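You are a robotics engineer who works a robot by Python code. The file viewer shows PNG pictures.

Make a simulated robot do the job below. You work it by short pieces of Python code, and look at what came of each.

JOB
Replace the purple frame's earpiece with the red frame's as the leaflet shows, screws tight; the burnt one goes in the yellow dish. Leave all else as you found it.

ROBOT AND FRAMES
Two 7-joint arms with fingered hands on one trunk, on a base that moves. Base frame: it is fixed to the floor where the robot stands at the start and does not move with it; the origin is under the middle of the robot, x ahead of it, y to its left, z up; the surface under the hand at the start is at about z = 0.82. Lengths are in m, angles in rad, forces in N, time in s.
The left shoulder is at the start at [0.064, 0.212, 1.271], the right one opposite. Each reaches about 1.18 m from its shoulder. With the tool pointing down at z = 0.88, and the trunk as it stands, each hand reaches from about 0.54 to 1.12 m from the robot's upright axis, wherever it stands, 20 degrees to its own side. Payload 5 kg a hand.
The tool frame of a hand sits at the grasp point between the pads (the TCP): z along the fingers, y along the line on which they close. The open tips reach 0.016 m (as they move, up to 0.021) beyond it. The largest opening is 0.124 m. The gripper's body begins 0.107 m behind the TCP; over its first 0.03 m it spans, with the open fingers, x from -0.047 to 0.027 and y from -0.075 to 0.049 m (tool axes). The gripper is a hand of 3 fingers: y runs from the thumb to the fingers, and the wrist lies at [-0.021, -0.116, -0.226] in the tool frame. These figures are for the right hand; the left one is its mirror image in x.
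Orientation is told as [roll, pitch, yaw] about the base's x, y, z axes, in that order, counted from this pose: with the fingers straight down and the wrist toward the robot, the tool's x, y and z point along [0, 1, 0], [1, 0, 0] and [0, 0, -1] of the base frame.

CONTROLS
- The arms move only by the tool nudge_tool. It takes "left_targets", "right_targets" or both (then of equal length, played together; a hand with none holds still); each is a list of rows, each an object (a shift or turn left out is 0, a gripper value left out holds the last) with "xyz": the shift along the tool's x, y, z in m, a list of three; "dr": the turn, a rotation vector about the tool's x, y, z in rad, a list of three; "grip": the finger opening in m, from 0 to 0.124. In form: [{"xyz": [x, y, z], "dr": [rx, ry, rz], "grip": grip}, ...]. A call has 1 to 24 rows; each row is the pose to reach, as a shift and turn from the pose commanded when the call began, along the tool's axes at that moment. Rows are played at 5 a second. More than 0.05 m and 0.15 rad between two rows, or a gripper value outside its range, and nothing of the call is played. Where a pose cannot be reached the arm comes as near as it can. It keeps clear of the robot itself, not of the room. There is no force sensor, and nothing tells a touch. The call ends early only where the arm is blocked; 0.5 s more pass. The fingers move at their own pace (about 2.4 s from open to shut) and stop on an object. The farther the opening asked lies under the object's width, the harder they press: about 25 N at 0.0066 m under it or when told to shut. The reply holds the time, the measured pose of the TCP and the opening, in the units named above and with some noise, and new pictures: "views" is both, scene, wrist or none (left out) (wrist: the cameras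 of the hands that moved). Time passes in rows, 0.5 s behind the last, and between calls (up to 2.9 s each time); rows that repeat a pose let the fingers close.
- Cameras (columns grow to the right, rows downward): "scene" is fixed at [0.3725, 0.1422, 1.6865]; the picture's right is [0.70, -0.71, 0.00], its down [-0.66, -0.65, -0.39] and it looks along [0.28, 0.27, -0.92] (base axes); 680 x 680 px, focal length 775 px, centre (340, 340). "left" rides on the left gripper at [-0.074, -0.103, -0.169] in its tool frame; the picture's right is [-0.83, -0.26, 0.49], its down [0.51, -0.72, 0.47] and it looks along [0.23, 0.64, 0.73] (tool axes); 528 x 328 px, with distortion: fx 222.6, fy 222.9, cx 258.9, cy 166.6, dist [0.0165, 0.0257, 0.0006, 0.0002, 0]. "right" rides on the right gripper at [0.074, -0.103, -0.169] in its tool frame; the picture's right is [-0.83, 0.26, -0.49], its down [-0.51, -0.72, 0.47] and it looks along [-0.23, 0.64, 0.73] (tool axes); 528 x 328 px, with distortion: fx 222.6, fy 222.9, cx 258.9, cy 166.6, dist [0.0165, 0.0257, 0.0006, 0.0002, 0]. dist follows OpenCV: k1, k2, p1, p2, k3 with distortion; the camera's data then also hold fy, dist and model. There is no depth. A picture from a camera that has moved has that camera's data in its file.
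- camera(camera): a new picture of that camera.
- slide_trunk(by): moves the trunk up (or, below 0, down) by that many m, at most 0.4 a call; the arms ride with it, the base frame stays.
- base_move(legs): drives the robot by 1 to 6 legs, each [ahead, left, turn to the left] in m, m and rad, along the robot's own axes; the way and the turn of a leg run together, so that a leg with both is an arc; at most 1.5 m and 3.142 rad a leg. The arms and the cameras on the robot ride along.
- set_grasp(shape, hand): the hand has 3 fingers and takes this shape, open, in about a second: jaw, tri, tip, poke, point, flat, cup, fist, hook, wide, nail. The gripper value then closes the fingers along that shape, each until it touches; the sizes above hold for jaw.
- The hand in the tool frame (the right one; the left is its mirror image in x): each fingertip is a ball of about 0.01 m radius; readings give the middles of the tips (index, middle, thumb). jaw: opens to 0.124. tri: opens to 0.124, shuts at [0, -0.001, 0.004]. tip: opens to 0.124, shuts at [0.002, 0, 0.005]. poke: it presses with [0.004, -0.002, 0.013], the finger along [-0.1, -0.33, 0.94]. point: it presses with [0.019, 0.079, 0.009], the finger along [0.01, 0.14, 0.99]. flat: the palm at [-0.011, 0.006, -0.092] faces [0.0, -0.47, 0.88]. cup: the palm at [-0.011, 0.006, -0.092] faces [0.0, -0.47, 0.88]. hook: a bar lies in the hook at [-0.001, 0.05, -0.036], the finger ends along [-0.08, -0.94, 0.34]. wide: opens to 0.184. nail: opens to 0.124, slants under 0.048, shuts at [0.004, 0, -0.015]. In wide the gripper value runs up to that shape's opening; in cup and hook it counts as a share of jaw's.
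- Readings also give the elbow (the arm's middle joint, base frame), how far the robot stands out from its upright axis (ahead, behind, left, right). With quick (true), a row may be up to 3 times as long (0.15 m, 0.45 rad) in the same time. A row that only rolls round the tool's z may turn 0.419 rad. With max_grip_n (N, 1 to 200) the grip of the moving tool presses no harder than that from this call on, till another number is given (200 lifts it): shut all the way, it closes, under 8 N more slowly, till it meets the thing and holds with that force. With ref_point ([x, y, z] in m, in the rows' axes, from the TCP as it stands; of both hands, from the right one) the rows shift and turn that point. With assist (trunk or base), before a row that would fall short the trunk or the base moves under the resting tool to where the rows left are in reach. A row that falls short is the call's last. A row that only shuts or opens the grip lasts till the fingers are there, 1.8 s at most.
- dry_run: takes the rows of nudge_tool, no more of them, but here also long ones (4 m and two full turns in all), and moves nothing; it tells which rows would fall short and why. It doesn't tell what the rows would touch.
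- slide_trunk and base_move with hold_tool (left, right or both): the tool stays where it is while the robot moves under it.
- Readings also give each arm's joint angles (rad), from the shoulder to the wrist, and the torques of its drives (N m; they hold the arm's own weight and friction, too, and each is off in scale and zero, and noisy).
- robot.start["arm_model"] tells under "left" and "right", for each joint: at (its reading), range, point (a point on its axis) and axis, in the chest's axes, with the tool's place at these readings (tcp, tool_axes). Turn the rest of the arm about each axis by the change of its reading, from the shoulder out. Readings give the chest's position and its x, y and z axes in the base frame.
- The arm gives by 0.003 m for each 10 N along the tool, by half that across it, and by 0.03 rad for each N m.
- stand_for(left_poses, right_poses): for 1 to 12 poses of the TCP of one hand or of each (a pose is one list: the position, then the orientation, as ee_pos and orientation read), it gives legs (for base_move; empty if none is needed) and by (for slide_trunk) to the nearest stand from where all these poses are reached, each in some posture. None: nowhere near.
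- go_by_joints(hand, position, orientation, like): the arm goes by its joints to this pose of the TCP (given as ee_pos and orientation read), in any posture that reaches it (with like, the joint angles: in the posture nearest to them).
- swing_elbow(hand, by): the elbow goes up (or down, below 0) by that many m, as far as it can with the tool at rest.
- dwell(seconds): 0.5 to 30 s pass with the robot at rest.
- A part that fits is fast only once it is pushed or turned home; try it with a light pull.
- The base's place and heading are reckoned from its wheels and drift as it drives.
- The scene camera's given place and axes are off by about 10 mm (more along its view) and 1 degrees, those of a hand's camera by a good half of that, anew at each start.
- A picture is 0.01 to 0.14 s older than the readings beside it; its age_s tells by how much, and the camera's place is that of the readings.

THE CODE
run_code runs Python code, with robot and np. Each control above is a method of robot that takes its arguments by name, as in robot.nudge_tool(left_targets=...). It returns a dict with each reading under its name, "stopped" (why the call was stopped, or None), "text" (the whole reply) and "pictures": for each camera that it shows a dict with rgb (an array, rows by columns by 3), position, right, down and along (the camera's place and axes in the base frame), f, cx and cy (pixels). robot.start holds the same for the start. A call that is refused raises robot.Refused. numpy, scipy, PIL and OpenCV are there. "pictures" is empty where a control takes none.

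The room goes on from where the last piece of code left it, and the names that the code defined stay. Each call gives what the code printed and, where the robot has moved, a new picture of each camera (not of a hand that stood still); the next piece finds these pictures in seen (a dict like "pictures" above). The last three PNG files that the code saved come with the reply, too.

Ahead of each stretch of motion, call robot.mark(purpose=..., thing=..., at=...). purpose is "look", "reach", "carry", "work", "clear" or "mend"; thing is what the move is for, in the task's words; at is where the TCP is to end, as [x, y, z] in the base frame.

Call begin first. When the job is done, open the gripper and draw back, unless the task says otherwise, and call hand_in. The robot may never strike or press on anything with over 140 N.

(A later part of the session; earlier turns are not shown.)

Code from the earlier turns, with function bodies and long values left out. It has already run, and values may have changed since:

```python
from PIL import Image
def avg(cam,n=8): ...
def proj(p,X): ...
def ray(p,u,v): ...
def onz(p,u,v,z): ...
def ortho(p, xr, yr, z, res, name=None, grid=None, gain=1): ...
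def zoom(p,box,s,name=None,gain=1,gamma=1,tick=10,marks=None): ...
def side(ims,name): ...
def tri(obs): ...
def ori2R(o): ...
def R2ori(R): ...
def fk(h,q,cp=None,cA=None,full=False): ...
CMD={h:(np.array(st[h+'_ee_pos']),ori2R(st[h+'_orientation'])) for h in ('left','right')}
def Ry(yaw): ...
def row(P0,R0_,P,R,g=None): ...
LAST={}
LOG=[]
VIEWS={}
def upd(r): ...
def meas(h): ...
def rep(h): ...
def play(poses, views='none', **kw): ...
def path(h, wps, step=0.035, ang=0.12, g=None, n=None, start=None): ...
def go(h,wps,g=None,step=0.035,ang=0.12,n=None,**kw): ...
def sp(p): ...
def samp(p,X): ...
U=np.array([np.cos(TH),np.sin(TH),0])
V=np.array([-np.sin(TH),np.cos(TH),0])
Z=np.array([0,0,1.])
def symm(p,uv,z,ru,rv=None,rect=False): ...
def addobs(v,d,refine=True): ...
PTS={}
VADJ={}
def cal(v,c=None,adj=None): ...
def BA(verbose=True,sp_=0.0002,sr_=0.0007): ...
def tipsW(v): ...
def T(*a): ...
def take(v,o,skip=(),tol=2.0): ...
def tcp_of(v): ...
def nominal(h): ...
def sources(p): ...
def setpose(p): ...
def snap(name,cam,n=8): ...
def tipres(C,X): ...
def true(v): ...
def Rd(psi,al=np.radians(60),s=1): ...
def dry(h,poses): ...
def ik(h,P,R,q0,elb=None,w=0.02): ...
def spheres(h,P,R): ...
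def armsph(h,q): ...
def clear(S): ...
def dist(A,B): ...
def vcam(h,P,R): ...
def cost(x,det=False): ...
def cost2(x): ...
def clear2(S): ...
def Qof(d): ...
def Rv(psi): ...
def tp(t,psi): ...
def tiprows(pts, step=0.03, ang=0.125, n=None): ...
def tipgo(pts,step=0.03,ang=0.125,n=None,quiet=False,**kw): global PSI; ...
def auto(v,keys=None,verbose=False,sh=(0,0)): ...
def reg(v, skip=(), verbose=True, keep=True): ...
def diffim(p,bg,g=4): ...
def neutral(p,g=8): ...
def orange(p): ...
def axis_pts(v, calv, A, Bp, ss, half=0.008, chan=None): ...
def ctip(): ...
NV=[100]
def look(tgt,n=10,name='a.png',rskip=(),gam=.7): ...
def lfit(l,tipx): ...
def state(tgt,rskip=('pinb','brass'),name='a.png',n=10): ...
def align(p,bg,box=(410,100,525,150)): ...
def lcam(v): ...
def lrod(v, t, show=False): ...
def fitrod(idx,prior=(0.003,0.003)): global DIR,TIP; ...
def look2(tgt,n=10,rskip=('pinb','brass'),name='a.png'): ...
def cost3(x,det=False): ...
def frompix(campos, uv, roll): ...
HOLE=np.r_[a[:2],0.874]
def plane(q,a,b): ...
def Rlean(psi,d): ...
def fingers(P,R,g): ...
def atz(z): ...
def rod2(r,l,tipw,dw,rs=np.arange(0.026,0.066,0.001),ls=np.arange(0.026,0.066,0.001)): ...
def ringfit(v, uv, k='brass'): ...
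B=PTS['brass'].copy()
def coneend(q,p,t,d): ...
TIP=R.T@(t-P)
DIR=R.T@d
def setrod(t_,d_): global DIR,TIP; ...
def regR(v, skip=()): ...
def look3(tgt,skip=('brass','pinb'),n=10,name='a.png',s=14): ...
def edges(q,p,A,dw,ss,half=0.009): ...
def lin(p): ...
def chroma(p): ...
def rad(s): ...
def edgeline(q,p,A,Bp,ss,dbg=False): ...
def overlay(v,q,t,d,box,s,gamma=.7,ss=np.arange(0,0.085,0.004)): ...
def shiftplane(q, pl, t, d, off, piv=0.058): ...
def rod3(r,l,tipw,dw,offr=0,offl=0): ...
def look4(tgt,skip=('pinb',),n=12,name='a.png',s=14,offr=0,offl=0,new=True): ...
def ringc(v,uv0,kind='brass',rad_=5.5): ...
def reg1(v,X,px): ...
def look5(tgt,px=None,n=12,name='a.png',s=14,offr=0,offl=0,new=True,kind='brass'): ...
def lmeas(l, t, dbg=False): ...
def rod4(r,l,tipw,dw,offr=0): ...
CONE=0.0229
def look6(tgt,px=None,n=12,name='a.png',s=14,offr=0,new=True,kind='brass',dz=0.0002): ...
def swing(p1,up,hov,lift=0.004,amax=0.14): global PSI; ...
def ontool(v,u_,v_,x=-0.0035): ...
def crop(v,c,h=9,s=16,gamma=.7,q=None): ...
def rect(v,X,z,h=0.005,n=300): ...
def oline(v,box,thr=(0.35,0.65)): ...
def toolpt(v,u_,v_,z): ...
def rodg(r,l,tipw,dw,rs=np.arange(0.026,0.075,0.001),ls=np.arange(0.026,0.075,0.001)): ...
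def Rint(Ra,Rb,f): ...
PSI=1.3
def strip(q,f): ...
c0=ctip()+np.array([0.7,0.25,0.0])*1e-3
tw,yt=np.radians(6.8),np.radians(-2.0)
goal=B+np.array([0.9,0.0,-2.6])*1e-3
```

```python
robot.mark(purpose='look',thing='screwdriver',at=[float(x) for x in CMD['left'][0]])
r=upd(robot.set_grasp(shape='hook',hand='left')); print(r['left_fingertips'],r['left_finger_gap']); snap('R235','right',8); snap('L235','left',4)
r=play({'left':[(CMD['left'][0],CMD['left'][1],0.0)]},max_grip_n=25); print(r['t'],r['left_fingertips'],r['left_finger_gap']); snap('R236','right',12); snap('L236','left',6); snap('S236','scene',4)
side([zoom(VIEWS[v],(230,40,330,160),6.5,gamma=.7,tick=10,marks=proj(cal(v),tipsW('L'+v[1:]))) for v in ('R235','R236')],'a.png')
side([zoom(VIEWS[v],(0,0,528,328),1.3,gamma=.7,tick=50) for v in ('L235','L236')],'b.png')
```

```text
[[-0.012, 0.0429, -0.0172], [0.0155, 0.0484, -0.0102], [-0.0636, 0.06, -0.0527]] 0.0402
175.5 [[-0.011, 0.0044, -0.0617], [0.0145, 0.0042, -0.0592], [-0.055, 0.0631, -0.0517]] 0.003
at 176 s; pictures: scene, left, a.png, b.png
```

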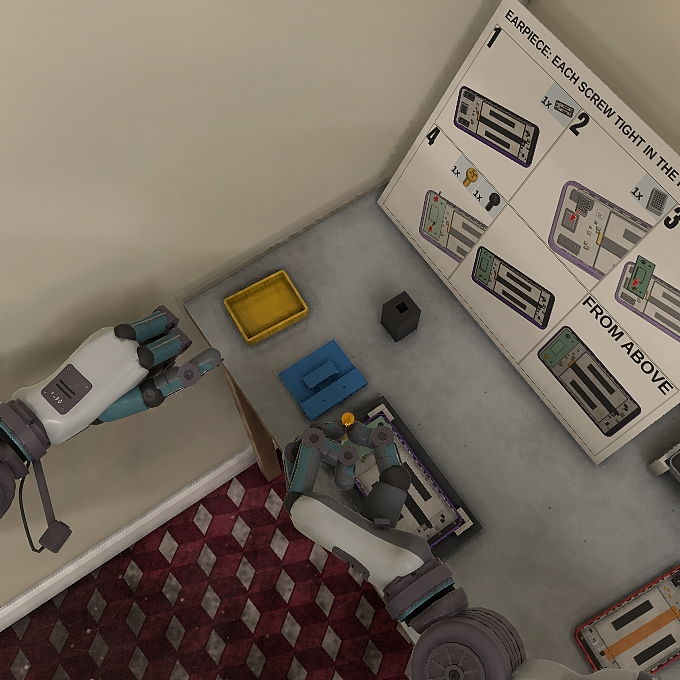

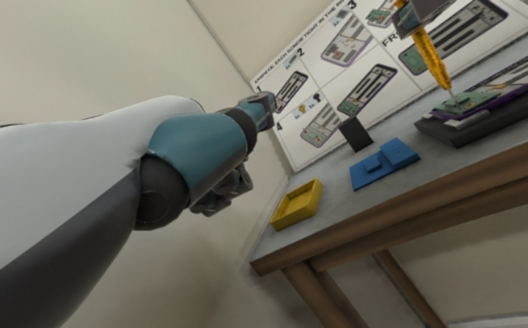

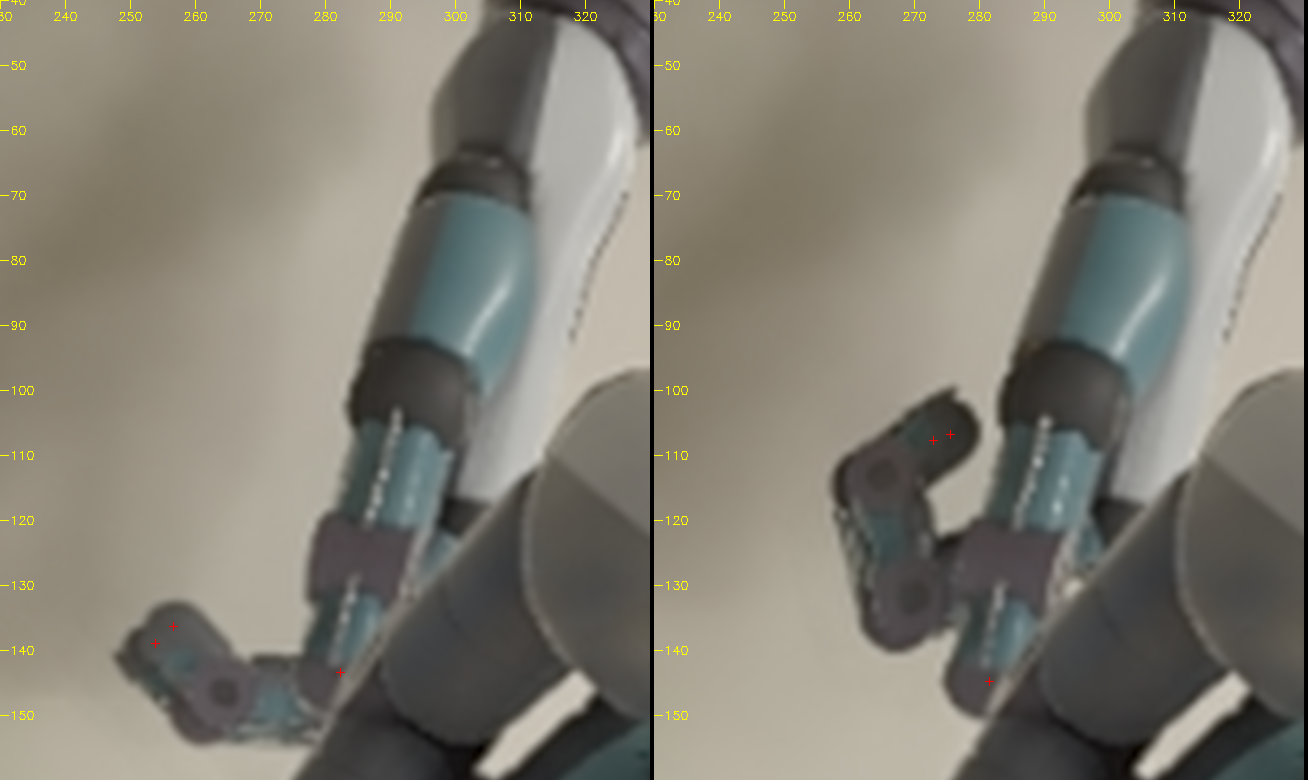

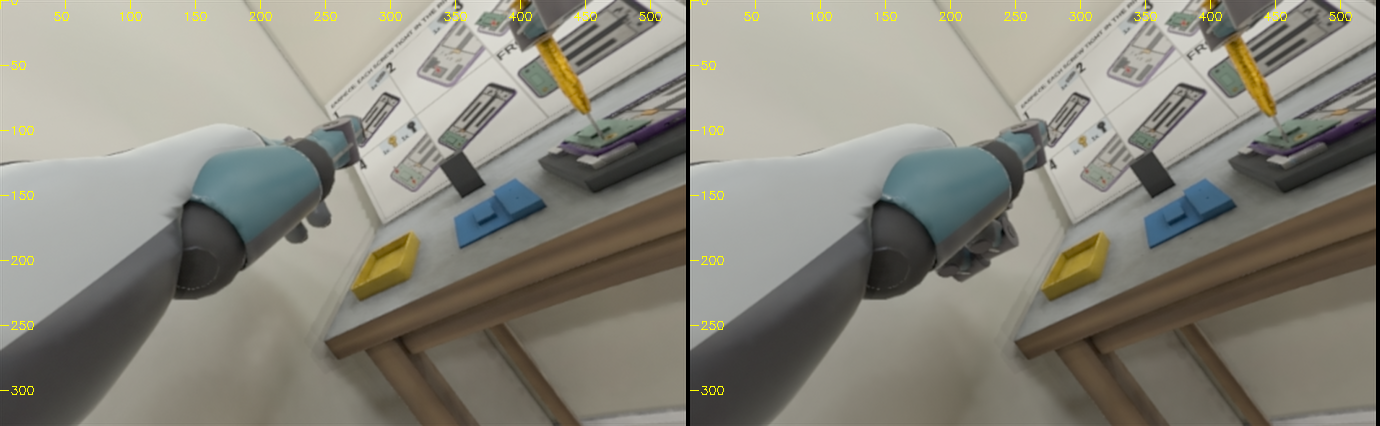

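```python
def hsph(h,P,R):
    s=1 if h=='right' else -1
    L=[[0.010,0.010,0.003,.011],[0.010,0.031,-0.012,.015],[0.010,0.048,-0.040,.016],[0.010,0.044,-0.068,.014],[0.008,0.035,-0.097,.019],
       [-0.014,0.010,0.003,.011],[-0.014,0.031,-0.012,.015],[-0.014,0.048,-0.040,.016],[-0.015,0.044,-0.068,.014],[-0.018,0.035,-0.097,.019],
       [0.001,-0.012,0.002,.012],[0.002,-0.038,-0.02,.017],[0.005,-0.056,-0.06,.018],[0.008,-0.047,-0.095,.022],[0.010,-0.038,-0.128,.022],
       [0.004,0.0,-0.117,.024],[-0.018,0.0,-0.117,.022],[-0.012,-0.04,-0.142,.030],[-0.021,-0.075,-0.175,.042],[-0.021,-0.116,-0.226,.068],[0.076,-0.107,-0.174,.019],[0.05,-0.10,-0.185,.016],[0.025,-0.095,-0.19,.02]]
    L=np.array(L); L[:,0]*=s; return np.c_[P+L[:,:3]@R.T,L[:,3]]
def asph(h,q):
    P,R,pts,_=fk(h,q,full=True); e,w,s=pts[3],pts[5],pts[1]
    return np.vstack([hsph(h,P,R)]+[np.r_[w+(e-w)*t,0.055+0.03*t] for t in(.25,.5,.75,1)]+[np.r_[s+(e-s)*.5,.08]])
TIPs,DIRs=TIP.copy(),DIR.copy()
setrod([0.091,-0.002,0.010],[1,0,0.06])
K=PTS['black']
def sweep(X,p0=1.2,p1=3.3):
    q=np.array(LOG[-1]['right_joint angles']); out=[]
    for psi in np.r_[np.arange(2.25,p0-0.01,-0.15)]:
        P,R,_=tp(X,psi); q,e=ik('right',P,R,q); out.append(asph('right',q))
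    for psi in np.arange(2.4,p1+0.01,0.15): out.append(hsph('right',*tp(X,psi)[:2]))
    out.append(np.array([np.r_[X+[0,0,z],0.006] for z in np.arange(0,0.12,0.01)])); return np.vstack(out)
SWB=sweep(B); SWK=sweep(K)
setrod(TIPs,DIRs)
OB=np.array([[0.693,0.357,0.858,0.028]])
def score(x,X,SW,q0,verbose=False,azr=(105,165)):
    P=x[:3]; R=ori2R(x[3:]); c=vcam('left',P,R); S=hsph('left',P,R)
    n=np.cross(Z,X-c['position']); n/=np.linalg.norm(n); uv=proj(c,np.array([X,X+0.001*n,X+0.001*Z,X+0.04*Z,X-0.008*n,X+0.008*n,X-0.004*Z]))
    rl=np.linalg.norm(uv[1]-uv[0]); rv=np.linalg.norm(uv[2]-uv[0]); v=c['position']-X; el=np.degrees(np.arcsin(v[2]/np.linalg.norm(v))); az=np.degrees(np.arctan2(v[1],v[0]))%360
    fov=np.min(np.r_[uv[:,0],528-uv[:,0],uv[:,1],328-uv[:,1]]); w,tb,lf=clear(S); dr=dist(S,SW); do=dist(S,OB)
    pen=lambda a:max(0,a)
    cost=-np.log(rl*rv)+pen(6-fov)*0.1+pen(0.03-w)*200+pen(0.006-tb)*200+pen(0.02-lf)*200+pen(0.02-dr)*200+pen(0.015-do)*200+pen(14-el)*0.2+pen(el-35)*0.2+pen(azr[0]-az)*0.1+pen(az-azr[1])*0.1+(v@c['along']>0)*100
    if verbose:
        q,e=ik('left',P,R,q0); SA=asph('left',q); print(np.round(x,3),'cam',np.round(c['position'],3),'dist %.3f el %d az %d px/mm %.2f %.2f'%(np.linalg.norm(v),el,az,rl,rv),np.round(uv[0]),'fov %d'%fov,'wall tab leaf',np.round([w,tb,lf],3),'right %.3f stand %.3f'%(dr,do),'\n   ik %.4f'%e,np.round(q,2),'arm',np.round(clear(SA),3),'%.3f'%dist(SA,SW),'elbow',np.round(SA[-2,:3],3))
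    return cost
from scipy.optimize import minimize
q0=np.array(LAST['left_joint angles']); x0=np.r_[CMD['left'][0],0.1,-0.75,-0.05]; score(x0,B,SWB,q0,True)
rng=np.random.default_rng(0); res=[]
for i in range(10):
    s=minimize(lambda y:score(y*[.1,.1,.1,1,1,1],B,SWB,q0),(x0+np.r_[0.1,-0.05,0.03,0,-0.2,0]+rng.normal(size=6)*[.03,.03,.02,.4,.3,.4])/[.1,.1,.1,1,1,1],method='Nelder-Mead',options=dict(maxfev=2500,xatol=1e-3,fatol=1e-3,adaptive=True)); res.append((s.fun,s.x*[.1,.1,.1,1,1,1]))
for f,x in sorted(res,key=lambda a:a[0])[:6]: print('%.2f'%f,end=' '); score(x,B,SWB,q0,True)
```

```text
[ 0.475  0.5    0.877  0.1   -0.75  -0.05 ] cam [0.293 0.421 0.927] dist 0.286 el 17 az 151 px/mm 1.69 1.10 [471. 106.] fov 43 wall tab leaf [0.048 0.04  0.298] right 0.066 stand 0.204 
   ik 0.0000 [-0.29  0.41  0.6   2.25  1.06 -0.35 -0.46] arm [0.048 0.04  0.298] 0.066 elbow [-0.195  0.418  0.925]
-2.67 [ 0.641  0.365  0.903 -0.406 -1.232 -0.036] cam [0.439 0.372 0.872] dist 0.127 el 14 az 140 px/mm 3.81 3.79 [489. 281.] fov 6 wall tab leaf [0.041 0.006 0.142] right 0.020 stand 0.024 
   ik 0.0005 [ 0.11  0.91 -0.12  1.86  0.68  0.55  0.27] arm [-0.     0.006  0.142] 0.020 elbow [0.006 0.586 0.978]
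-2.59 [ 0.622  0.386  0.903 -0.576 -1.214  0.267] cam [0.421 0.363 0.875] dist 0.137 el 14 az 148 px/mm 3.71 3.60 [490. 294.] fov 5 wall tab leaf [0.062 0.006 0.164] right 0.020 stand 0.044 
   ik 0.0005 [0.01 0.79 0.01 1.93 0.79 0.49 0.13] arm [0.043 0.006 0.164] 0.020 elbow [-0.039  0.55   0.949]
-2.37 [ 0.62   0.393  0.895 -0.294 -1.142  0.037] cam [0.418 0.366 0.883] dist 0.143 el 16 az 147 px/mm 3.44 3.11 [492. 260.] fov 6 wall tab leaf [0.06  0.006 0.164] right 0.020 stand 0.048 
   ik 0.0005 [-0.03  0.8   0.06  1.98  0.87  0.35 -0.01] arm [0.041 0.006 0.164] 0.020 elbow [-0.049  0.554  0.956]
-2.30 [ 0.599  0.387  0.931 -0.186 -1.32  -0.163] cam [0.4   0.38  0.881] dist 0.164 el 14 az 146 px/mm 2.95 3.40 [497. 299.] fov 5 wall tab leaf [0.044 0.028 0.196] right 0.020 stand 0.077 
   ik 0.0005 [-0.06  0.87  0.04  1.95  0.7   0.6   0.14] arm [0.017 0.028 0.196] 0.020 elbow [-0.047  0.578  0.983]
-1.71 [ 0.527  0.458  0.874  0.153 -0.938  0.11 ] cam [0.358 0.343 0.887] dist 0.188 el 13 az 164 px/mm 2.80 1.97 [500. 130.] fov 6 wall tab leaf [0.084 0.006 0.244] right 0.020 stand 0.143 
   ik 0.0002 [-0.05  0.05  0.5   2.24  0.77 -0.28 -0.57] arm [0.084 0.006 0.244] 0.020 elbow [-0.125  0.253  0.833]
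-1.65 [ 0.517  0.419  0.946  0.385 -1.258 -0.353] cam [0.332 0.35  0.894] dist 0.216 el 14 az 164 px/mm 2.11 2.46 [505. 255.] fov 6 wall tab leaf [0.11  0.057 0.281] right 0.020 stand 0.162 
   ik 0.0003 [-0.28  0.54  0.3   2.21  0.8   0.38 -0.33] arm [0.11  0.057 0.281] 0.020 elbow [-0.173  0.467  0.942]
at 176 s; pictures: none, as the robot has not moved
```

```python
NV[0]=136; NV[0]=134; t,d,tt,dt=look6(B,px=np.array([174.9,161.0]),new=False); NV[0]=136
def hsph(h,P,R,_old=hsph):
    S=_old(h,P,R); s=1 if h=='right' else -1
    L=np.array([[0.005,0.010,-0.014,.012],[0.006,0.031,-0.020,.015],[0.008,0.050,-0.046,.016],[0.003,-0.013,-0.016,.013],[0.003,-0.041,-0.026,.017],[0.006,-0.058,-0.065,.018]]); L[:,0]*=s
    return np.vstack([S[[3,4,9,13,14,15,16,17,18,19,20,21,22]],np.c_[P+L[:,:3]@R.T,L[:,3]]])
setrod([0.0945,-0.004,0.004],[1,-0.02,0.12]); SWB=sweep(B,1.2); SWK=sweep(K,1.2,3.1); setrod(TIPs,DIRs)
SW2=np.vstack([SWB,SWK])
def sc2(x):
    c=0.6*score(x,B,SW2,q0)+0.4*score(x,K,SW2,q0,azr=(105,170)); S=hsph('left',x[:3],ori2R(x[3:])); w,tb,lf=clear(S)
    return c+max(0,0.01-tb)*200+max(0,0.06-w)*200+max(0,0.025-dist(S,SW2))*200+max(0,-0.1-x[5])*3
res=[]
for i in range(8):
    s=minimize(lambda y:sc2(y*[.1,.1,.1,1,1,1]),(np.array([0.62,0.393,0.9,-0.35,-1.16,0.1])+rng.normal(size=6)*[.01,.01,.01,.15,.05,.15])/[.1,.1,.1,1,1,1],method='Nelder-Mead',options=dict(maxfev=1500,xatol=1e-3,fatol=1e-3,adaptive=True)); res.append((s.fun,s.x*[.1,.1,.1,1,1,1]))
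for f,x in sorted(res,key=lambda a:a[0])[:4]: print('%.2f'%f,end=' '); score(x,B,SW2,q0,True); score(x,K,SW2,q0,True)
```

```text
R234 t 175.5 psi 2.25 px [174.9 161. ] dpx [-0.31  0.15] TIP-TARGET [1.52 2.75 0.02] right cone -0.20 
  in tool [93.8 -4.3  4.4] twist 7.2 ytilt -1.2 grip z -7.5 lean [-0.004  0.016] arm err(read) [ 0.12  0.25 -0.38] cmd-tgt [ 0.9  0.  -2.6]
-2.08 [ 0.62   0.389  0.901 -0.549 -1.14   0.256] cam [0.417 0.363 0.889] dist 0.143 el 19 az 149 px/mm 3.68 3.41 [490. 306.] fov 5 wall tab leaf [0.064 0.01  0.184] right 0.025 stand 0.065 
   ik 0.0005 [-0.02  0.78  0.05  1.97  0.87  0.39  0.08] arm [0.045 0.01  0.184] 0.025 elbow [-0.048  0.55   0.952]
[ 0.62   0.389  0.901 -0.549 -1.14   0.256] cam [0.417 0.363 0.889] dist 0.187 el 14 az 154 px/mm 2.04 2.00 [435. 274.] fov 46 wall tab leaf [0.064 0.01  0.184] right 0.025 stand 0.065 
   ik 0.0005 [-0.02  0.78  0.05  1.97  0.87  0.39  0.08] arm [0.045 0.01  0.184] 0.025 elbow [-0.048  0.55   0.952]
-2.07 [ 0.619  0.387  0.906 -0.512 -1.17   0.201] cam [0.416 0.365 0.887] dist 0.145 el 18 az 148 px/mm 3.59 3.45 [491. 305.] fov 6 wall tab leaf [0.06  0.013 0.186] right 0.025 stand 0.066 
   ik 0.0005 [-0.02  0.81  0.03  1.96  0.84  0.43  0.1 ] arm [0.036 0.013 0.186] 0.025 elbow [-0.044  0.558  0.959]
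[ 0.619  0.387  0.906 -0.512 -1.17   0.201] cam [0.416 0.365 0.887] dist 0.189 el 14 az 153 px/mm 2.01 2.02 [434. 275.] fov 45 wall tab leaf [0.06  0.013 0.186] right 0.025 stand 0.066 
   ik 0.0005 [-0.02  0.81  0.03  1.96  0.84  0.43  0.1 ] arm [0.036 0.013 0.186] 0.025 elbow [-0.044  0.558  0.959]
-2.02 [ 0.617  0.393  0.898 -0.566 -1.087  0.286] cam [0.415 0.364 0.896] dist 0.149 el 21 az 149 px/mm 3.66 3.22 [490. 310.] fov 6 wall tab leaf [0.065 0.011 0.186] right 0.026 stand 0.068 
   ik 0.0005 [-0.04  0.77  0.08  1.99  0.93  0.33  0.05] arm [0.05  0.011 0.186] 0.026 elbow [-0.056  0.546  0.95 ]
[ 0.617  0.393  0.898 -0.566 -1.087  0.286] cam [0.415 0.364 0.896] dist 0.192 el 16 az 154 px/mm 2.03 1.90 [435. 273.] fov 47 wall tab leaf [0.065 0.011 0.186] right 0.026 stand 0.068 
   ik 0.0005 [-0.04  0.77  0.08  1.99  0.93  0.33  0.05] arm [0.05  0.011 0.186] 0.026 elbow [-0.056  0.546  0.95 ]
-1.99 [ 0.617  0.387  0.909 -0.552 -1.212  0.245] cam [0.415 0.364 0.882] dist 0.144 el 16 az 149 px/mm 3.60 3.59 [491. 307.] fov 6 wall tab leaf [0.062 0.012 0.189] right 0.025 stand 0.069 
   ik 0.0005 [-0.01  0.79  0.03  1.95  0.8   0.47  0.12] arm [0.042 0.012 0.189] 0.025 elbow [-0.046  0.553  0.953]
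[ 0.617  0.387  0.909 -0.552 -1.212  0.245] cam [0.415 0.364 0.882] dist 0.188 el 12 az 154 px/mm 2.04 2.11 [436. 281.] fov 39 wall tab leaf [0.062 0.012 0.189] right 0.025 stand 0.069 
   ik 0.0005 [-0.01  0.79  0.03  1.95  0.8   0.47  0.12] arm [0.042 0.012 0.189] 0.025 elbow [-0.046  0.553  0.953]
at 176 s; pictures: a.png
```

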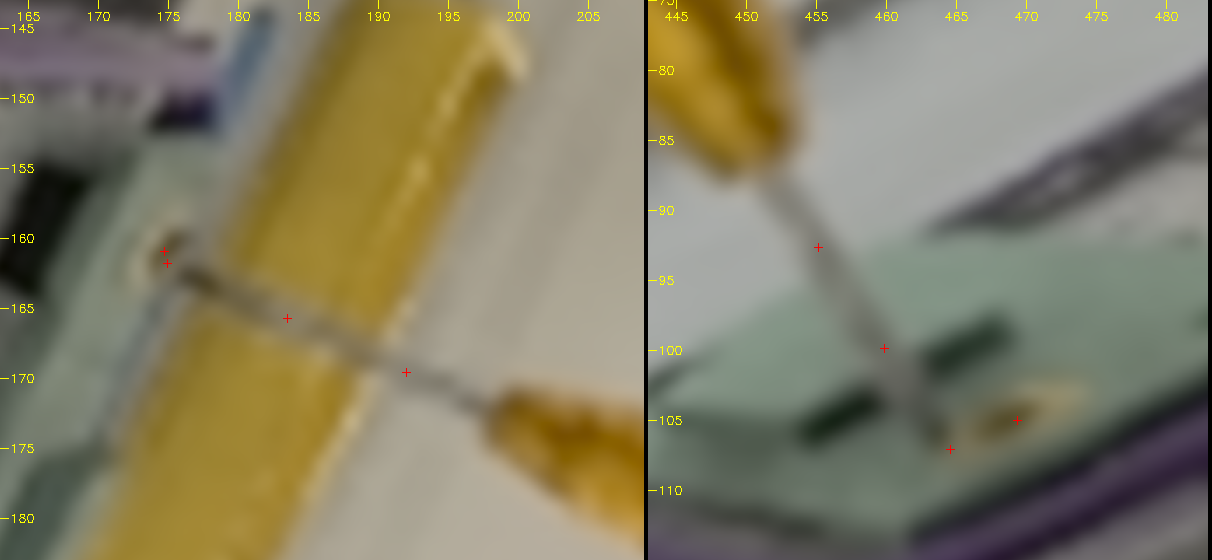

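```python
xo=sorted(res,key=lambda a:a[0])[0][1]; PO,RO=xo[:3],ori2R(xo[3:])
Pc,Rc=CMD['left']
rowsL=path('left',[(np.array([0.515,0.465,0.925]),Rint(Rc,RO,0.5)),(np.array([0.595,0.402,0.915]),Rint(Rc,RO,0.95)),(PO,RO)],g=0.012,n=14)
SR=asph('right',np.array(LAST['right_joint angles'])); q=np.array(LAST['left_joint angles'])
for i,(P,R,g) in enumerate(rowsL):
    q,e=ik('left',P,R,q); S=asph('left',q); op=max(0.012,0.124-0.052*0.2*i)/2
    F=np.c_[P+np.array([[0,op+0.01,0],[0,-op-0.01,0],[0,-max(op+0.015,0.04),-0.03]])@R.T,[0.013,0.013,0.016]]; S=np.vstack([S,F])
    print(np.round(P,3),np.round(clear(S),3),'%.3f'%dist(S,SR),np.round(q,2))
print(dry('left',[(P,R) for P,R,g in rowsL]))
```

```text
[0.479 0.496 0.886] [0.045 0.061 0.28 ] 0.145 [-0.3   0.44  0.6   2.25  1.11 -0.3  -0.47]
[0.484 0.492 0.897] [0.043 0.064 0.283] 0.144 [-0.32  0.48  0.59  2.24  1.18 -0.25 -0.48]
[0.491 0.486 0.908] [0.04  0.058 0.285] 0.139 [-0.35  0.54  0.57  2.24  1.26 -0.16 -0.5 ]
[0.499 0.479 0.917] [0.039 0.049 0.285] 0.134 [-0.4   0.64  0.53  2.23  1.32 -0.02 -0.47]
[0.508 0.471 0.924] [0.038 0.041 0.281] 0.129 [-0.44  0.74  0.49  2.22  1.3   0.11 -0.39]
[0.519 0.462 0.925] [0.039 0.035 0.273] 0.122 [-0.45  0.81  0.43  2.19  1.27  0.22 -0.31]
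[0.531 0.451 0.924] [0.031 0.032 0.262] 0.112 [-0.42  0.86  0.37  2.16  1.23  0.3  -0.25]
[0.546 0.439 0.923] [0.019 0.034 0.249] 0.101 [-0.36  0.89  0.29  2.13  1.2   0.37 -0.2 ]
[0.561 0.426 0.921] [0.011 0.035 0.234] 0.091 [-0.3   0.91  0.22  2.1   1.18  0.42 -0.17]
[0.576 0.415 0.919] [0.007 0.032 0.219] 0.084 [-0.23  0.92  0.14  2.07  1.16  0.45 -0.14]
[0.589 0.406 0.916] [0.005 0.027 0.204] 0.077 [-0.16  0.92  0.08  2.04  1.14  0.47 -0.12]
[0.601 0.398 0.913] [0.005 0.023 0.191] 0.070 [-0.1   0.92  0.04  2.02  1.12  0.48 -0.11]
[0.611 0.393 0.907] [0.006 0.016 0.178] 0.068 [-0.06  0.91 -0.01  1.99  1.11  0.49 -0.1 ]
[0.62  0.389 0.901] [0.007 0.01  0.168] 0.064 [-0.02  0.9  -0.04  1.97  1.09  0.5  -0.09]
every row is in reach
at 176 s; pictures: scene
```

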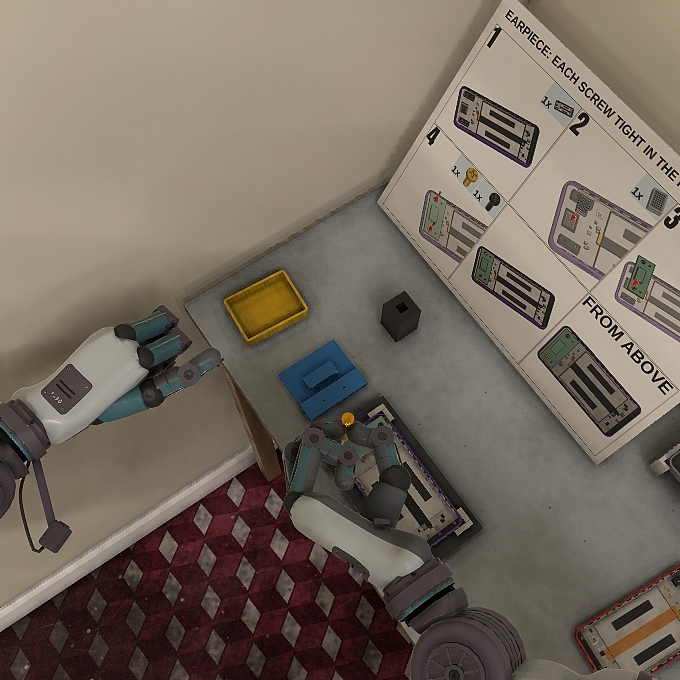

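```python
robot.mark(purpose='look',thing='brass screw',at=[float(x) for x in PO])
r=upd(robot.set_grasp(shape='nail',hand='left'))
r=play({'left':rowsL[:6]},max_grip_n=8); rep('left')
q=np.array(LAST['left_joint angles']); print(np.round(clear(asph('left',q)),3))
for P,R,g in rowsL[6:]:
    q,e=ik('left',P,R,q); print(np.round(clear(asph('left',q)),3),np.round(q,2),np.round(asph('left',q)[-2,:3],3))
```

```text
left t 178.4 pos [0.5172 0.4616 0.9245] ori [-0.177, -0.971, 0.041] err mm [-1.4 -0.4 -0.5] rot mrad [-3. -1.  2.] gap 0.0219 elbow [-0.1594, 0.5729, 1.0453] 
   q [-0.463, 0.824, 0.431, 2.197, 1.307, 0.237, -0.346] tau [-2.1, 17.83, 12.3, 11.37, -0.21, 1.71, 0.03] stopped None
[0.041 0.057 0.294]
[0.025 0.047 0.281] [-0.43  0.88  0.37  2.16  1.26  0.32 -0.27] [-0.137  0.587  1.053]
[0.013 0.039 0.266] [-0.37  0.91  0.29  2.13  1.23  0.39 -0.22] [-0.116  0.595  1.048]
[0.005 0.035 0.25 ] [-0.3   0.93  0.21  2.1   1.21  0.44 -0.19] [-0.096  0.599  1.04 ]
[0.002 0.032 0.235] [-0.23  0.94  0.14  2.07  1.18  0.47 -0.16] [-0.078  0.6    1.029]
[0.    0.027 0.22 ] [-0.16  0.94  0.07  2.04  1.16  0.49 -0.14] [-0.062  0.598  1.018]
[0.    0.023 0.207] [-0.11  0.93  0.03  2.02  1.15  0.5  -0.12] [-0.049  0.595  1.008]
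[0.001 0.016 0.195] [-0.06  0.92 -0.02  1.99  1.13  0.51 -0.11] [-0.038  0.592  0.999]
[0.002 0.01  0.184] [-0.02  0.92 -0.05  1.97  1.12  0.51 -0.1 ] [-0.029  0.589  0.992]
at 179 s; pictures: scene, left
```

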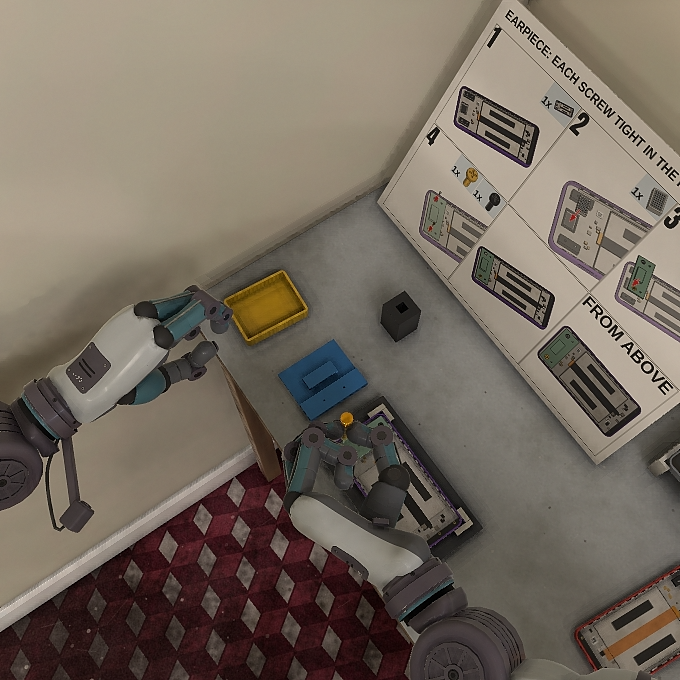

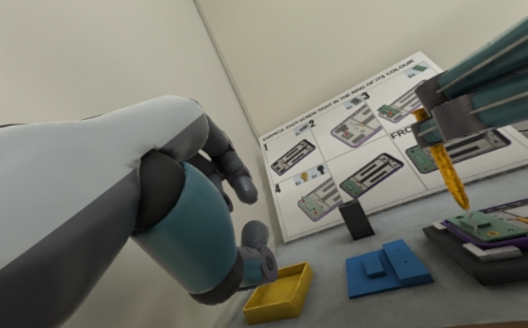

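```python
r=upd(robot.swing_elbow(hand='left',by=-0.08)); rep('left')
q=np.array(LAST['left_joint angles']); C=[]
for P,R,g in rowsL[6:]:
    q,e=ik('left',P,R,q); S=asph('left',q); C.append(np.r_[clear(S),dist(S,SW2)])
print(np.round(C,3))
if np.min(np.array(C)[:,0])>0.035:
    r=play({'left':rowsL[6:]}); rep('left'); print(np.round(clear(asph('left',np.array(LAST['left_joint angles']))),3))
    snap('L237','left',24); snap('R237','right',12); NV[0]=137
    Image.fromarray(zoom(VIEWS['L237'],(400,170,528,328),6,gamma=.7,tick=10,marks=proj(cal('L237'),np.array([PTS[k] for k in('brass','black','pinb','pink')])))).save('a.png')
```

```text
left t 181.1 pos [0.5181 0.4624 0.9259] ori [-0.177, -0.972, 0.038] err mm [-0.5  0.4  0.9] rot mrad [-3. -2. -1.] gap 0.0131 elbow [-0.1739, 0.507, 0.9767] 
   q [-0.335, 0.632, 0.476, 2.197, -0.099, 0.072, 0.972] tau [-2.51, 18.05, 11.5, 12.88, 0.3, 1.39, 0.04] stopped None
[[0.041 0.047 0.281 0.065]
 [0.044 0.039 0.266 0.052]
 [0.049 0.035 0.25  0.041]
 [0.053 0.032 0.235 0.033]
 [0.057 0.027 0.22  0.03 ]
 [0.06  0.023 0.207 0.025]
 [0.062 0.016 0.195 0.024]
 [0.064 0.01  0.184 0.025]]
left t 183.1 pos [0.6185 0.389  0.9024] ori [-0.544, -1.138, 0.255] err mm [-1.4 -0.1  1.1] rot mrad [1. 2. 3.] gap 0.0131 elbow [-0.062, 0.4552, 0.8747] 
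   q [0.026, 0.511, 0.227, 1.979, -0.143, 0.262, 0.956] tau [5.3, 18.63, 9.97, 16.04, 0.5, 1.28, 0.1] stopped None
[0.066 0.013 0.186]
at 183 s; pictures: scene, left, a.png
```

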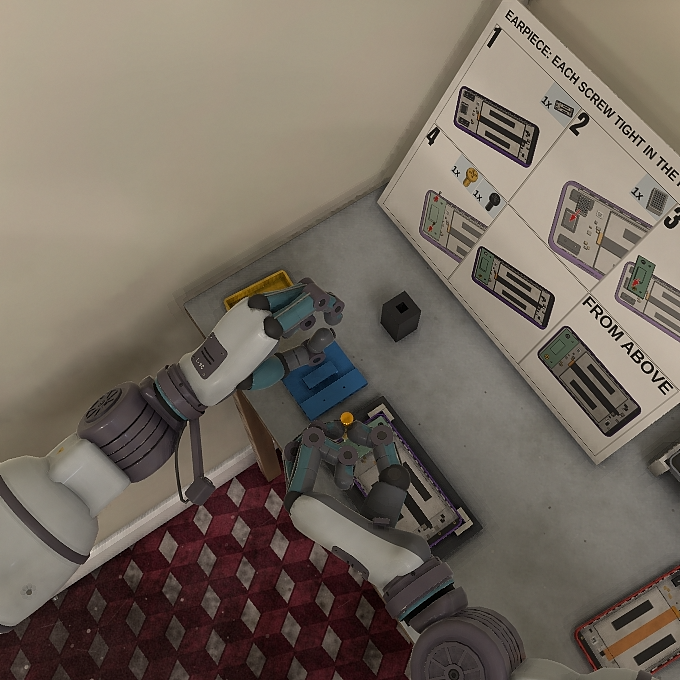

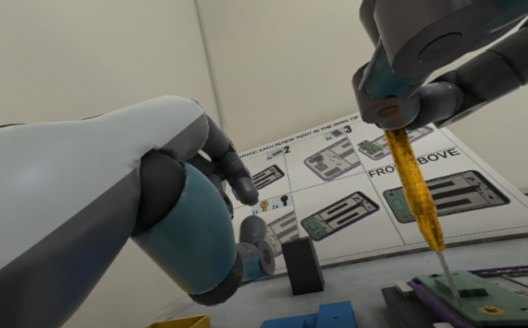

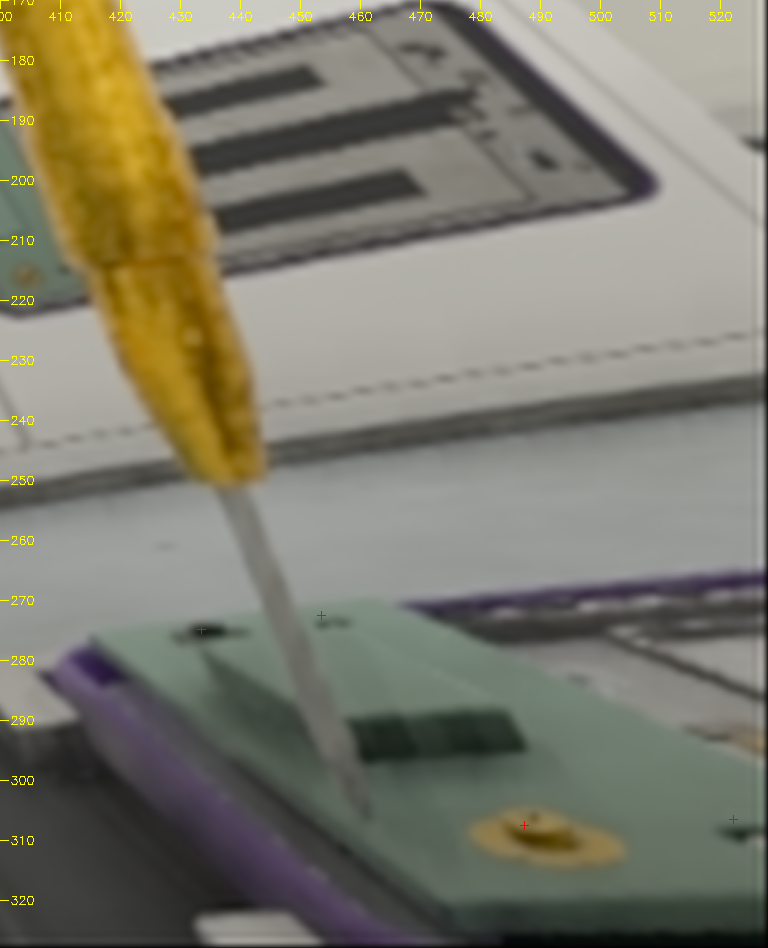

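```python
reg('L237'); print(LAST['right_fingertips'],LAST['right_finger_gap'])
side([zoom(VIEWS[v],(160,140,300,225),4.6,gamma=.7,tick=10) for v in ('R234','R235','R237')][:3:2],'a.png')
Image.fromarray(np.hstack([zoom(VIEWS['L237'],(474,296,508,322),20,gamma=.8,tick=5,marks=proj(cal('L237'),np.array([B,B+[0,0,0.001]]))),zoom(VIEWS['L237'],(418,262,452,288),20,gamma=.8,tick=5,marks=proj(cal('L237'),np.array([K,K+[0,0,0.001]])))])).save('b.png')
for v in ('R230','R232','R233','R234','R235','R236','R237'):
    c=oline(v,(206,160,250,205)); print(v,VIEWS[v]['log']['t'],np.round(np.polyval(c,[175,250]),2))
```

```text
L237 ['black', 'sp2'] rms 0.03 [ 0.2  0.3  0.3  0.  -0.   0.7]
[[0.0062, 0.0082, -0.014], [-0.0133, -0.0031, -0.072], [0.0039, -0.0132, -0.0161]] 0.0002
R230 166.9 [160.58 195.15]
R232 168.2 [160.96 195.52]
R233 169.3 [161.45 195.74]
R234 172.0 [162.21 195.52]
R235 173.6 [162.18 195.53]
R236 175.5 [160.53 195.24]
R237 183.1 [165.7  196.11]
at 183 s; pictures: a.png, b.png
```

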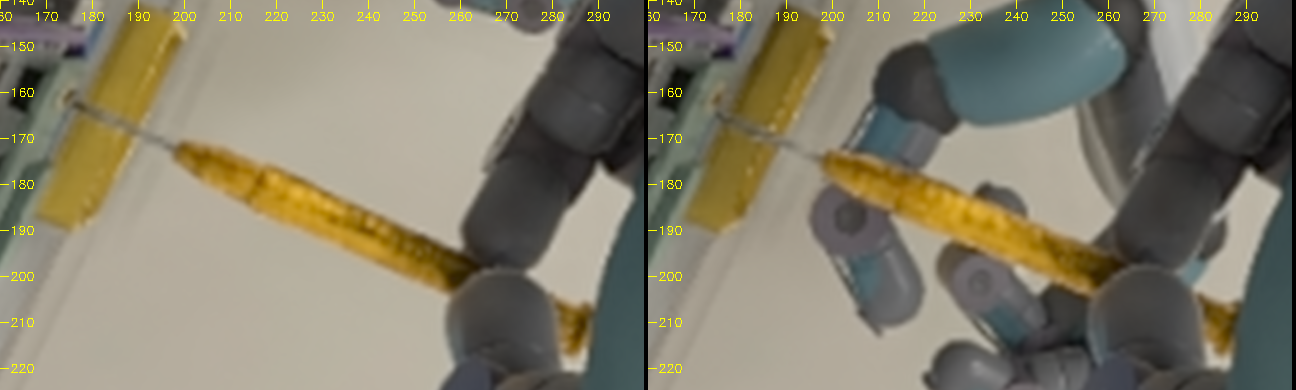

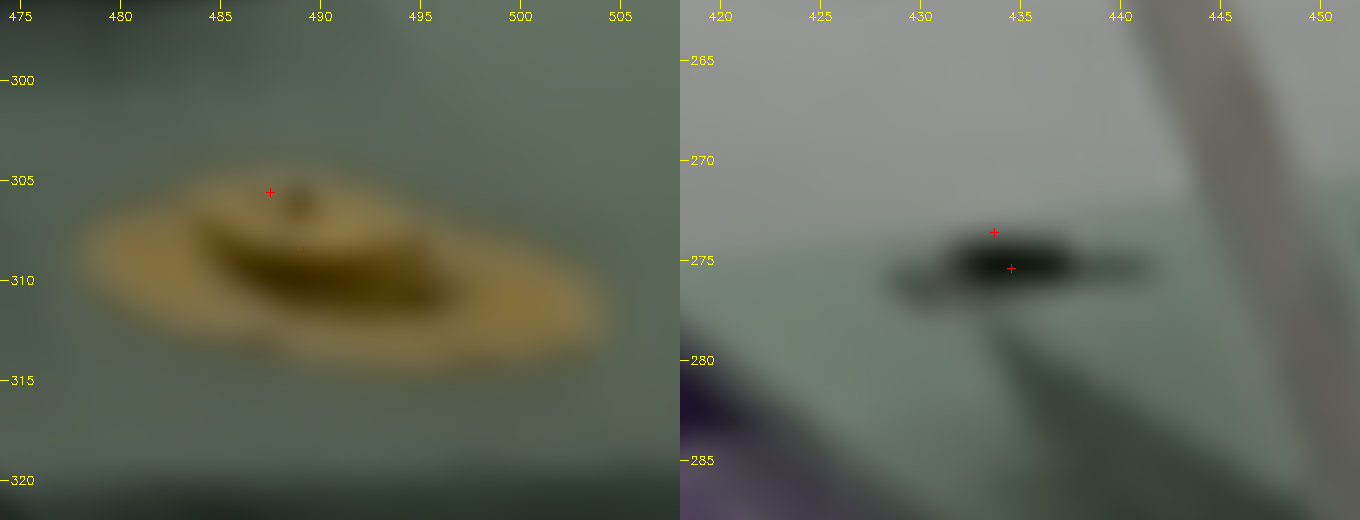

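```python
reg1('L237',np.array([B,K]),np.array([[491.0,310.0],[434.7,275.5]])); print(VADJ['L237']*1e3, proj(cal('L237'),np.array([PTS['pinb'],PTS['pink']])))
VADJ['R237']=VADJ['R234'].copy(); print(VIEWS['R237']['tcp'][0]-VIEWS['R234']['tcp'][0]); VIEWS['R237']['tcp']=VIEWS['R234']['tcp']
for k in('position','right','down','along'): VIEWS['R237'][k]=VIEWS['R234'][k]
def rod5(r,l,tipw,dw,rs=np.arange(0.026,0.072,0.001),ls=np.arange(0.026,0.072,0.001),offr=0,quiet=False):
    qr,ql=cal(r),cal(l)
    for it in range(2):
        p1=shiftplane(qr,edgeline(qr,VIEWS[r],tipw,tipw-dw,rs),tipw,dw,offr); p2=edgeline(ql,VIEWS[l],tipw,tipw-dw,ls)
        d=np.cross(p1[0],p2[0]); ang=np.degrees(np.arcsin(np.linalg.norm(d))); d/=np.linalg.norm(d); d*=np.sign(d@dw)
        tipw=np.linalg.solve(np.array([p1[0],p2[0],dw]),[p1[1],p2[1],dw@tipw]); dw=d
    cr=coneend(qr,VIEWS[r],tipw,dw); cl=coneend(ql,VIEWS[l],tipw,dw); t=tipw-(cr-CONE)*dw; P,R=true(r); tt=R.T@(t-P); dt=R.T@dw
    if not quiet: print(r,'ang %d'%ang,'tip',np.round(t,4),'left cone %+.2f'%((cl-cr)*1e3),'lean',np.round(dw[:2],3),'in tool',np.round(tt*1e3,1),'twist %.1f ytilt %.1f'%(np.degrees(np.arcsin(dt[2])),np.degrees(np.arcsin(dt[1]))),'at x=0',np.round((tt-dt*tt[0]/dt[0])[1:]*1e3,1))
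    return t,dw,tt,dt
t,d,tt,dt=rod5('R237','L237',B+[0.006,0.005,0],np.array([0.05,0.04,-1]))
print((t-B)*1e3)
setrod(tt,dt)
PLm=np.array([0.50,0.475,0.915]); RLm=ori2R([-0.1,-0.92,0.0])
c=vcam('left',PLm,RLm); print(c['position'],proj(c,np.array([[*HOLE[:2],0.874],[*HOLE[:2],0.95],B])))
q=np.array(LAST['left_joint angles']); q,e=ik('left',PLm,RLm,q); SLm=asph('left',q); print(clear(SLm))
q=np.array(LAST['right_joint angles'])
for psi,z in ((1.9,0.885),(1.9,0.824),(1.75,0.824),(1.6,0.824)):
    P,R,_=tp([*HOLE[:2],z],psi); q,e=ik('right',P,R,q); S=asph('right',q); print(psi,z,np.round(clear(S),3),np.round(clear2(S),3),'left %.3f'%dist(S,SLm),'cam',np.round(P+R@[0.076,-0.107,-0.174],3),np.round(q,2))
```

```text
[ 2.6545 -0.769  -0.3237  0.7181  3.358   0.0344] [[527.1239 309.1607]
 [455.0688 273.2169]]
[0.0003 0.0009 0.0006]
R237 ang 79 tip [0.5389 0.3001 0.8417] left cone -0.60 lean [0.035 0.058] in tool [93.1 -3.5  9.9] twist 10.5 ytilt -0.8 at x=0 [-2.2 -7.4]
[5.2025 6.9651 0.0392]
[0.3047 0.4205 0.9431] [[349.9782 181.4828]
 [328.2818 140.7762]
 [483.978  198.7305]]
(np.float64(0.03643343772487932), np.float64(0.0651992851194538), np.float64(0.30550778732133477))
1.9 0.885 [0.14  0.07  0.125] [0.14  0.095 0.125 0.081] left 0.114 cam [0.56  0.199 0.934] [ 1.85  0.12 -1.92  1.73 -0.41 -0.68  0.48]
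1.9 0.824 [0.14  0.009 0.099] [0.14  0.034 0.099 0.021] left 0.112 cam [0.56  0.199 0.873] [ 1.74  0.12 -1.93  1.65 -0.54 -0.65  0.52]
1.75 0.824 [0.131 0.009 0.105] [0.131 0.034 0.105 0.021] left 0.103 cam [0.538 0.221 0.873] [ 1.73  0.07 -1.93  1.65 -0.43 -0.84  0.45]
1.6 0.824 [0.123 0.009 0.11 ] [0.123 0.034 0.11  0.021] left 0.096 cam [0.519 0.245 0.873] [ 1.7   0.01 -1.91  1.64 -0.36 -1.02  0.4 ]
at 183 s; pictures: none, as the robot has not moved
```

```python
H0=np.array([*HOLE[:2],0.874]); c0=ctip()
rr=[tp(*x) for x in tiprows([(c0+[0.003,0,0.03],2.25),(np.array([0.60,0.31,0.897]),2.1),(H0+[-0.001,-0.002,0.008],1.85)],step=0.022)]
rl=path('left',[(np.array([0.57,0.425,0.918]),Rint(RO,RLm,0.35)),(PLm,RLm)],n=8); rl=rl+[rl[-1]]*(len(rr)-len(rl))
qr=np.array(LAST['right_joint angles']); ql=np.array(LAST['left_joint angles']); C=[]
for (P,R,_),(P2,R2,_) in zip(rr,rl):
    qr,e=ik('right',P,R,qr); ql,e=ik('left',P2,R2,ql); S=asph('right',qr); S2=asph('left',ql); C.append(np.r_[P+R@TIP,clear(S),clear(S2),dist(S,S2)])
C=np.array(C); print(np.round(C,3))
if C[:,-1].min()>0.03 and C[:,6].min()>0.03:
    robot.mark(purpose='mend',thing='screwdriver',at=[float(x) for x in rr[-1][0]])
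    r=play({'right':rr,'left':rl}); PSI=1.85; rep('right'); rep('left')
    snap('R238','right',12); snap('L238','left',16); snap('S238','scene',8); reg('R238'); reg('L238')
    P,R=true('R238'); t,d,tt,dt=rod5('R238','L238',P+R@TIP,R@DIR); print((t-H0)*1e3)
    X=np.array([t,H0]+[H0+0.005*(a*U+b*V) for a in(-1,1) for b in(-1,1)])
    ims=[]
    for v,s,h in (('R238',8,32),('L238',10,25.6),('S238',8,32)):
        uv=proj(cal(v),X); a=uv[1].round(); ims.append(zoom(VIEWS[v],(a[0]-h*.9,a[1]-h,a[0]+h*.9,a[1]+h),s,gamma=.6,tick=10,marks=uv))
    side(ims,'a.png')
```

```text
[[0.54  0.3   0.858 0.24  0.043 0.227 0.06  0.017 0.197 0.07 ]
 [0.542 0.3   0.872 0.239 0.057 0.231 0.056 0.025 0.213 0.081]
 [0.552 0.301 0.882 0.236 0.067 0.228 0.051 0.031 0.232 0.084]
 [0.572 0.304 0.892 0.227 0.076 0.216 0.047 0.033 0.249 0.082]
 [0.594 0.309 0.897 0.216 0.082 0.201 0.043 0.036 0.267 0.083]
 [0.613 0.314 0.897 0.206 0.082 0.187 0.04  0.045 0.283 0.091]
 [0.631 0.321 0.896 0.194 0.081 0.174 0.038 0.056 0.296 0.103]
 [0.649 0.329 0.895 0.18  0.08  0.161 0.036 0.065 0.306 0.116]
 [0.665 0.338 0.892 0.165 0.077 0.148 0.036 0.065 0.306 0.117]
 [0.679 0.347 0.887 0.151 0.072 0.136 0.036 0.065 0.306 0.114]
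 [0.692 0.355 0.882 0.139 0.067 0.126 0.036 0.065 0.306 0.111]]
right t 185.7 pos [0.6993 0.3592 0.9759] ori [-1.392, -0.01, 1.861] err mm [1.3 0.4 0.5] rot mrad [-3. -5. -1.] gap 0.0001 elbow [0.5373, -0.2237, 1.2018] 
   q [1.881, 0.098, -1.958, 1.735, -0.387, -0.759, 0.515] tau [40.13, -0.82, 18.7, -0.11, -0.86, -0.49, 0.29] stopped None
left t 185.7 pos [0.4995 0.475  0.9165] ori [-0.103, -0.92, 0.005] err mm [-0.5  0.   1.5] rot mrad [-2. -0.  3.] gap 0.0131 elbow [-0.1879, 0.5111, 0.9937] 
   q [-0.401, 0.642, 0.515, 2.218, -0.122, 0.038, 0.979] tau [-3.59, 16.72, 11.73, 12.55, 0.17, 1.3, 0.09] stopped None
R238 ['sp5'] rms 0.02 [-0.8  0.3  0.1  0.2  0.3 -0.1]
L238 ['brass', 'black', 'pinb', 'pink', 'hole1', 'hole2', 'sp2', 'sp4', 'sp6'] rms 0.14 [ 0.3  0.6 -0.4  1.1  0.9 -1.6]
R238 ang 57 tip [0.6929 0.3548 0.8825] left cone +0.80 lean [ 0.02  -0.002] in tool [92.8 -4.  10.5] twist 11.4 ytilt -1.1 at x=0 [-2.1 -8.3]
[ 0.173  -1.9046  8.4741]
at 186 s; pictures: scene, right, left, a.png
```

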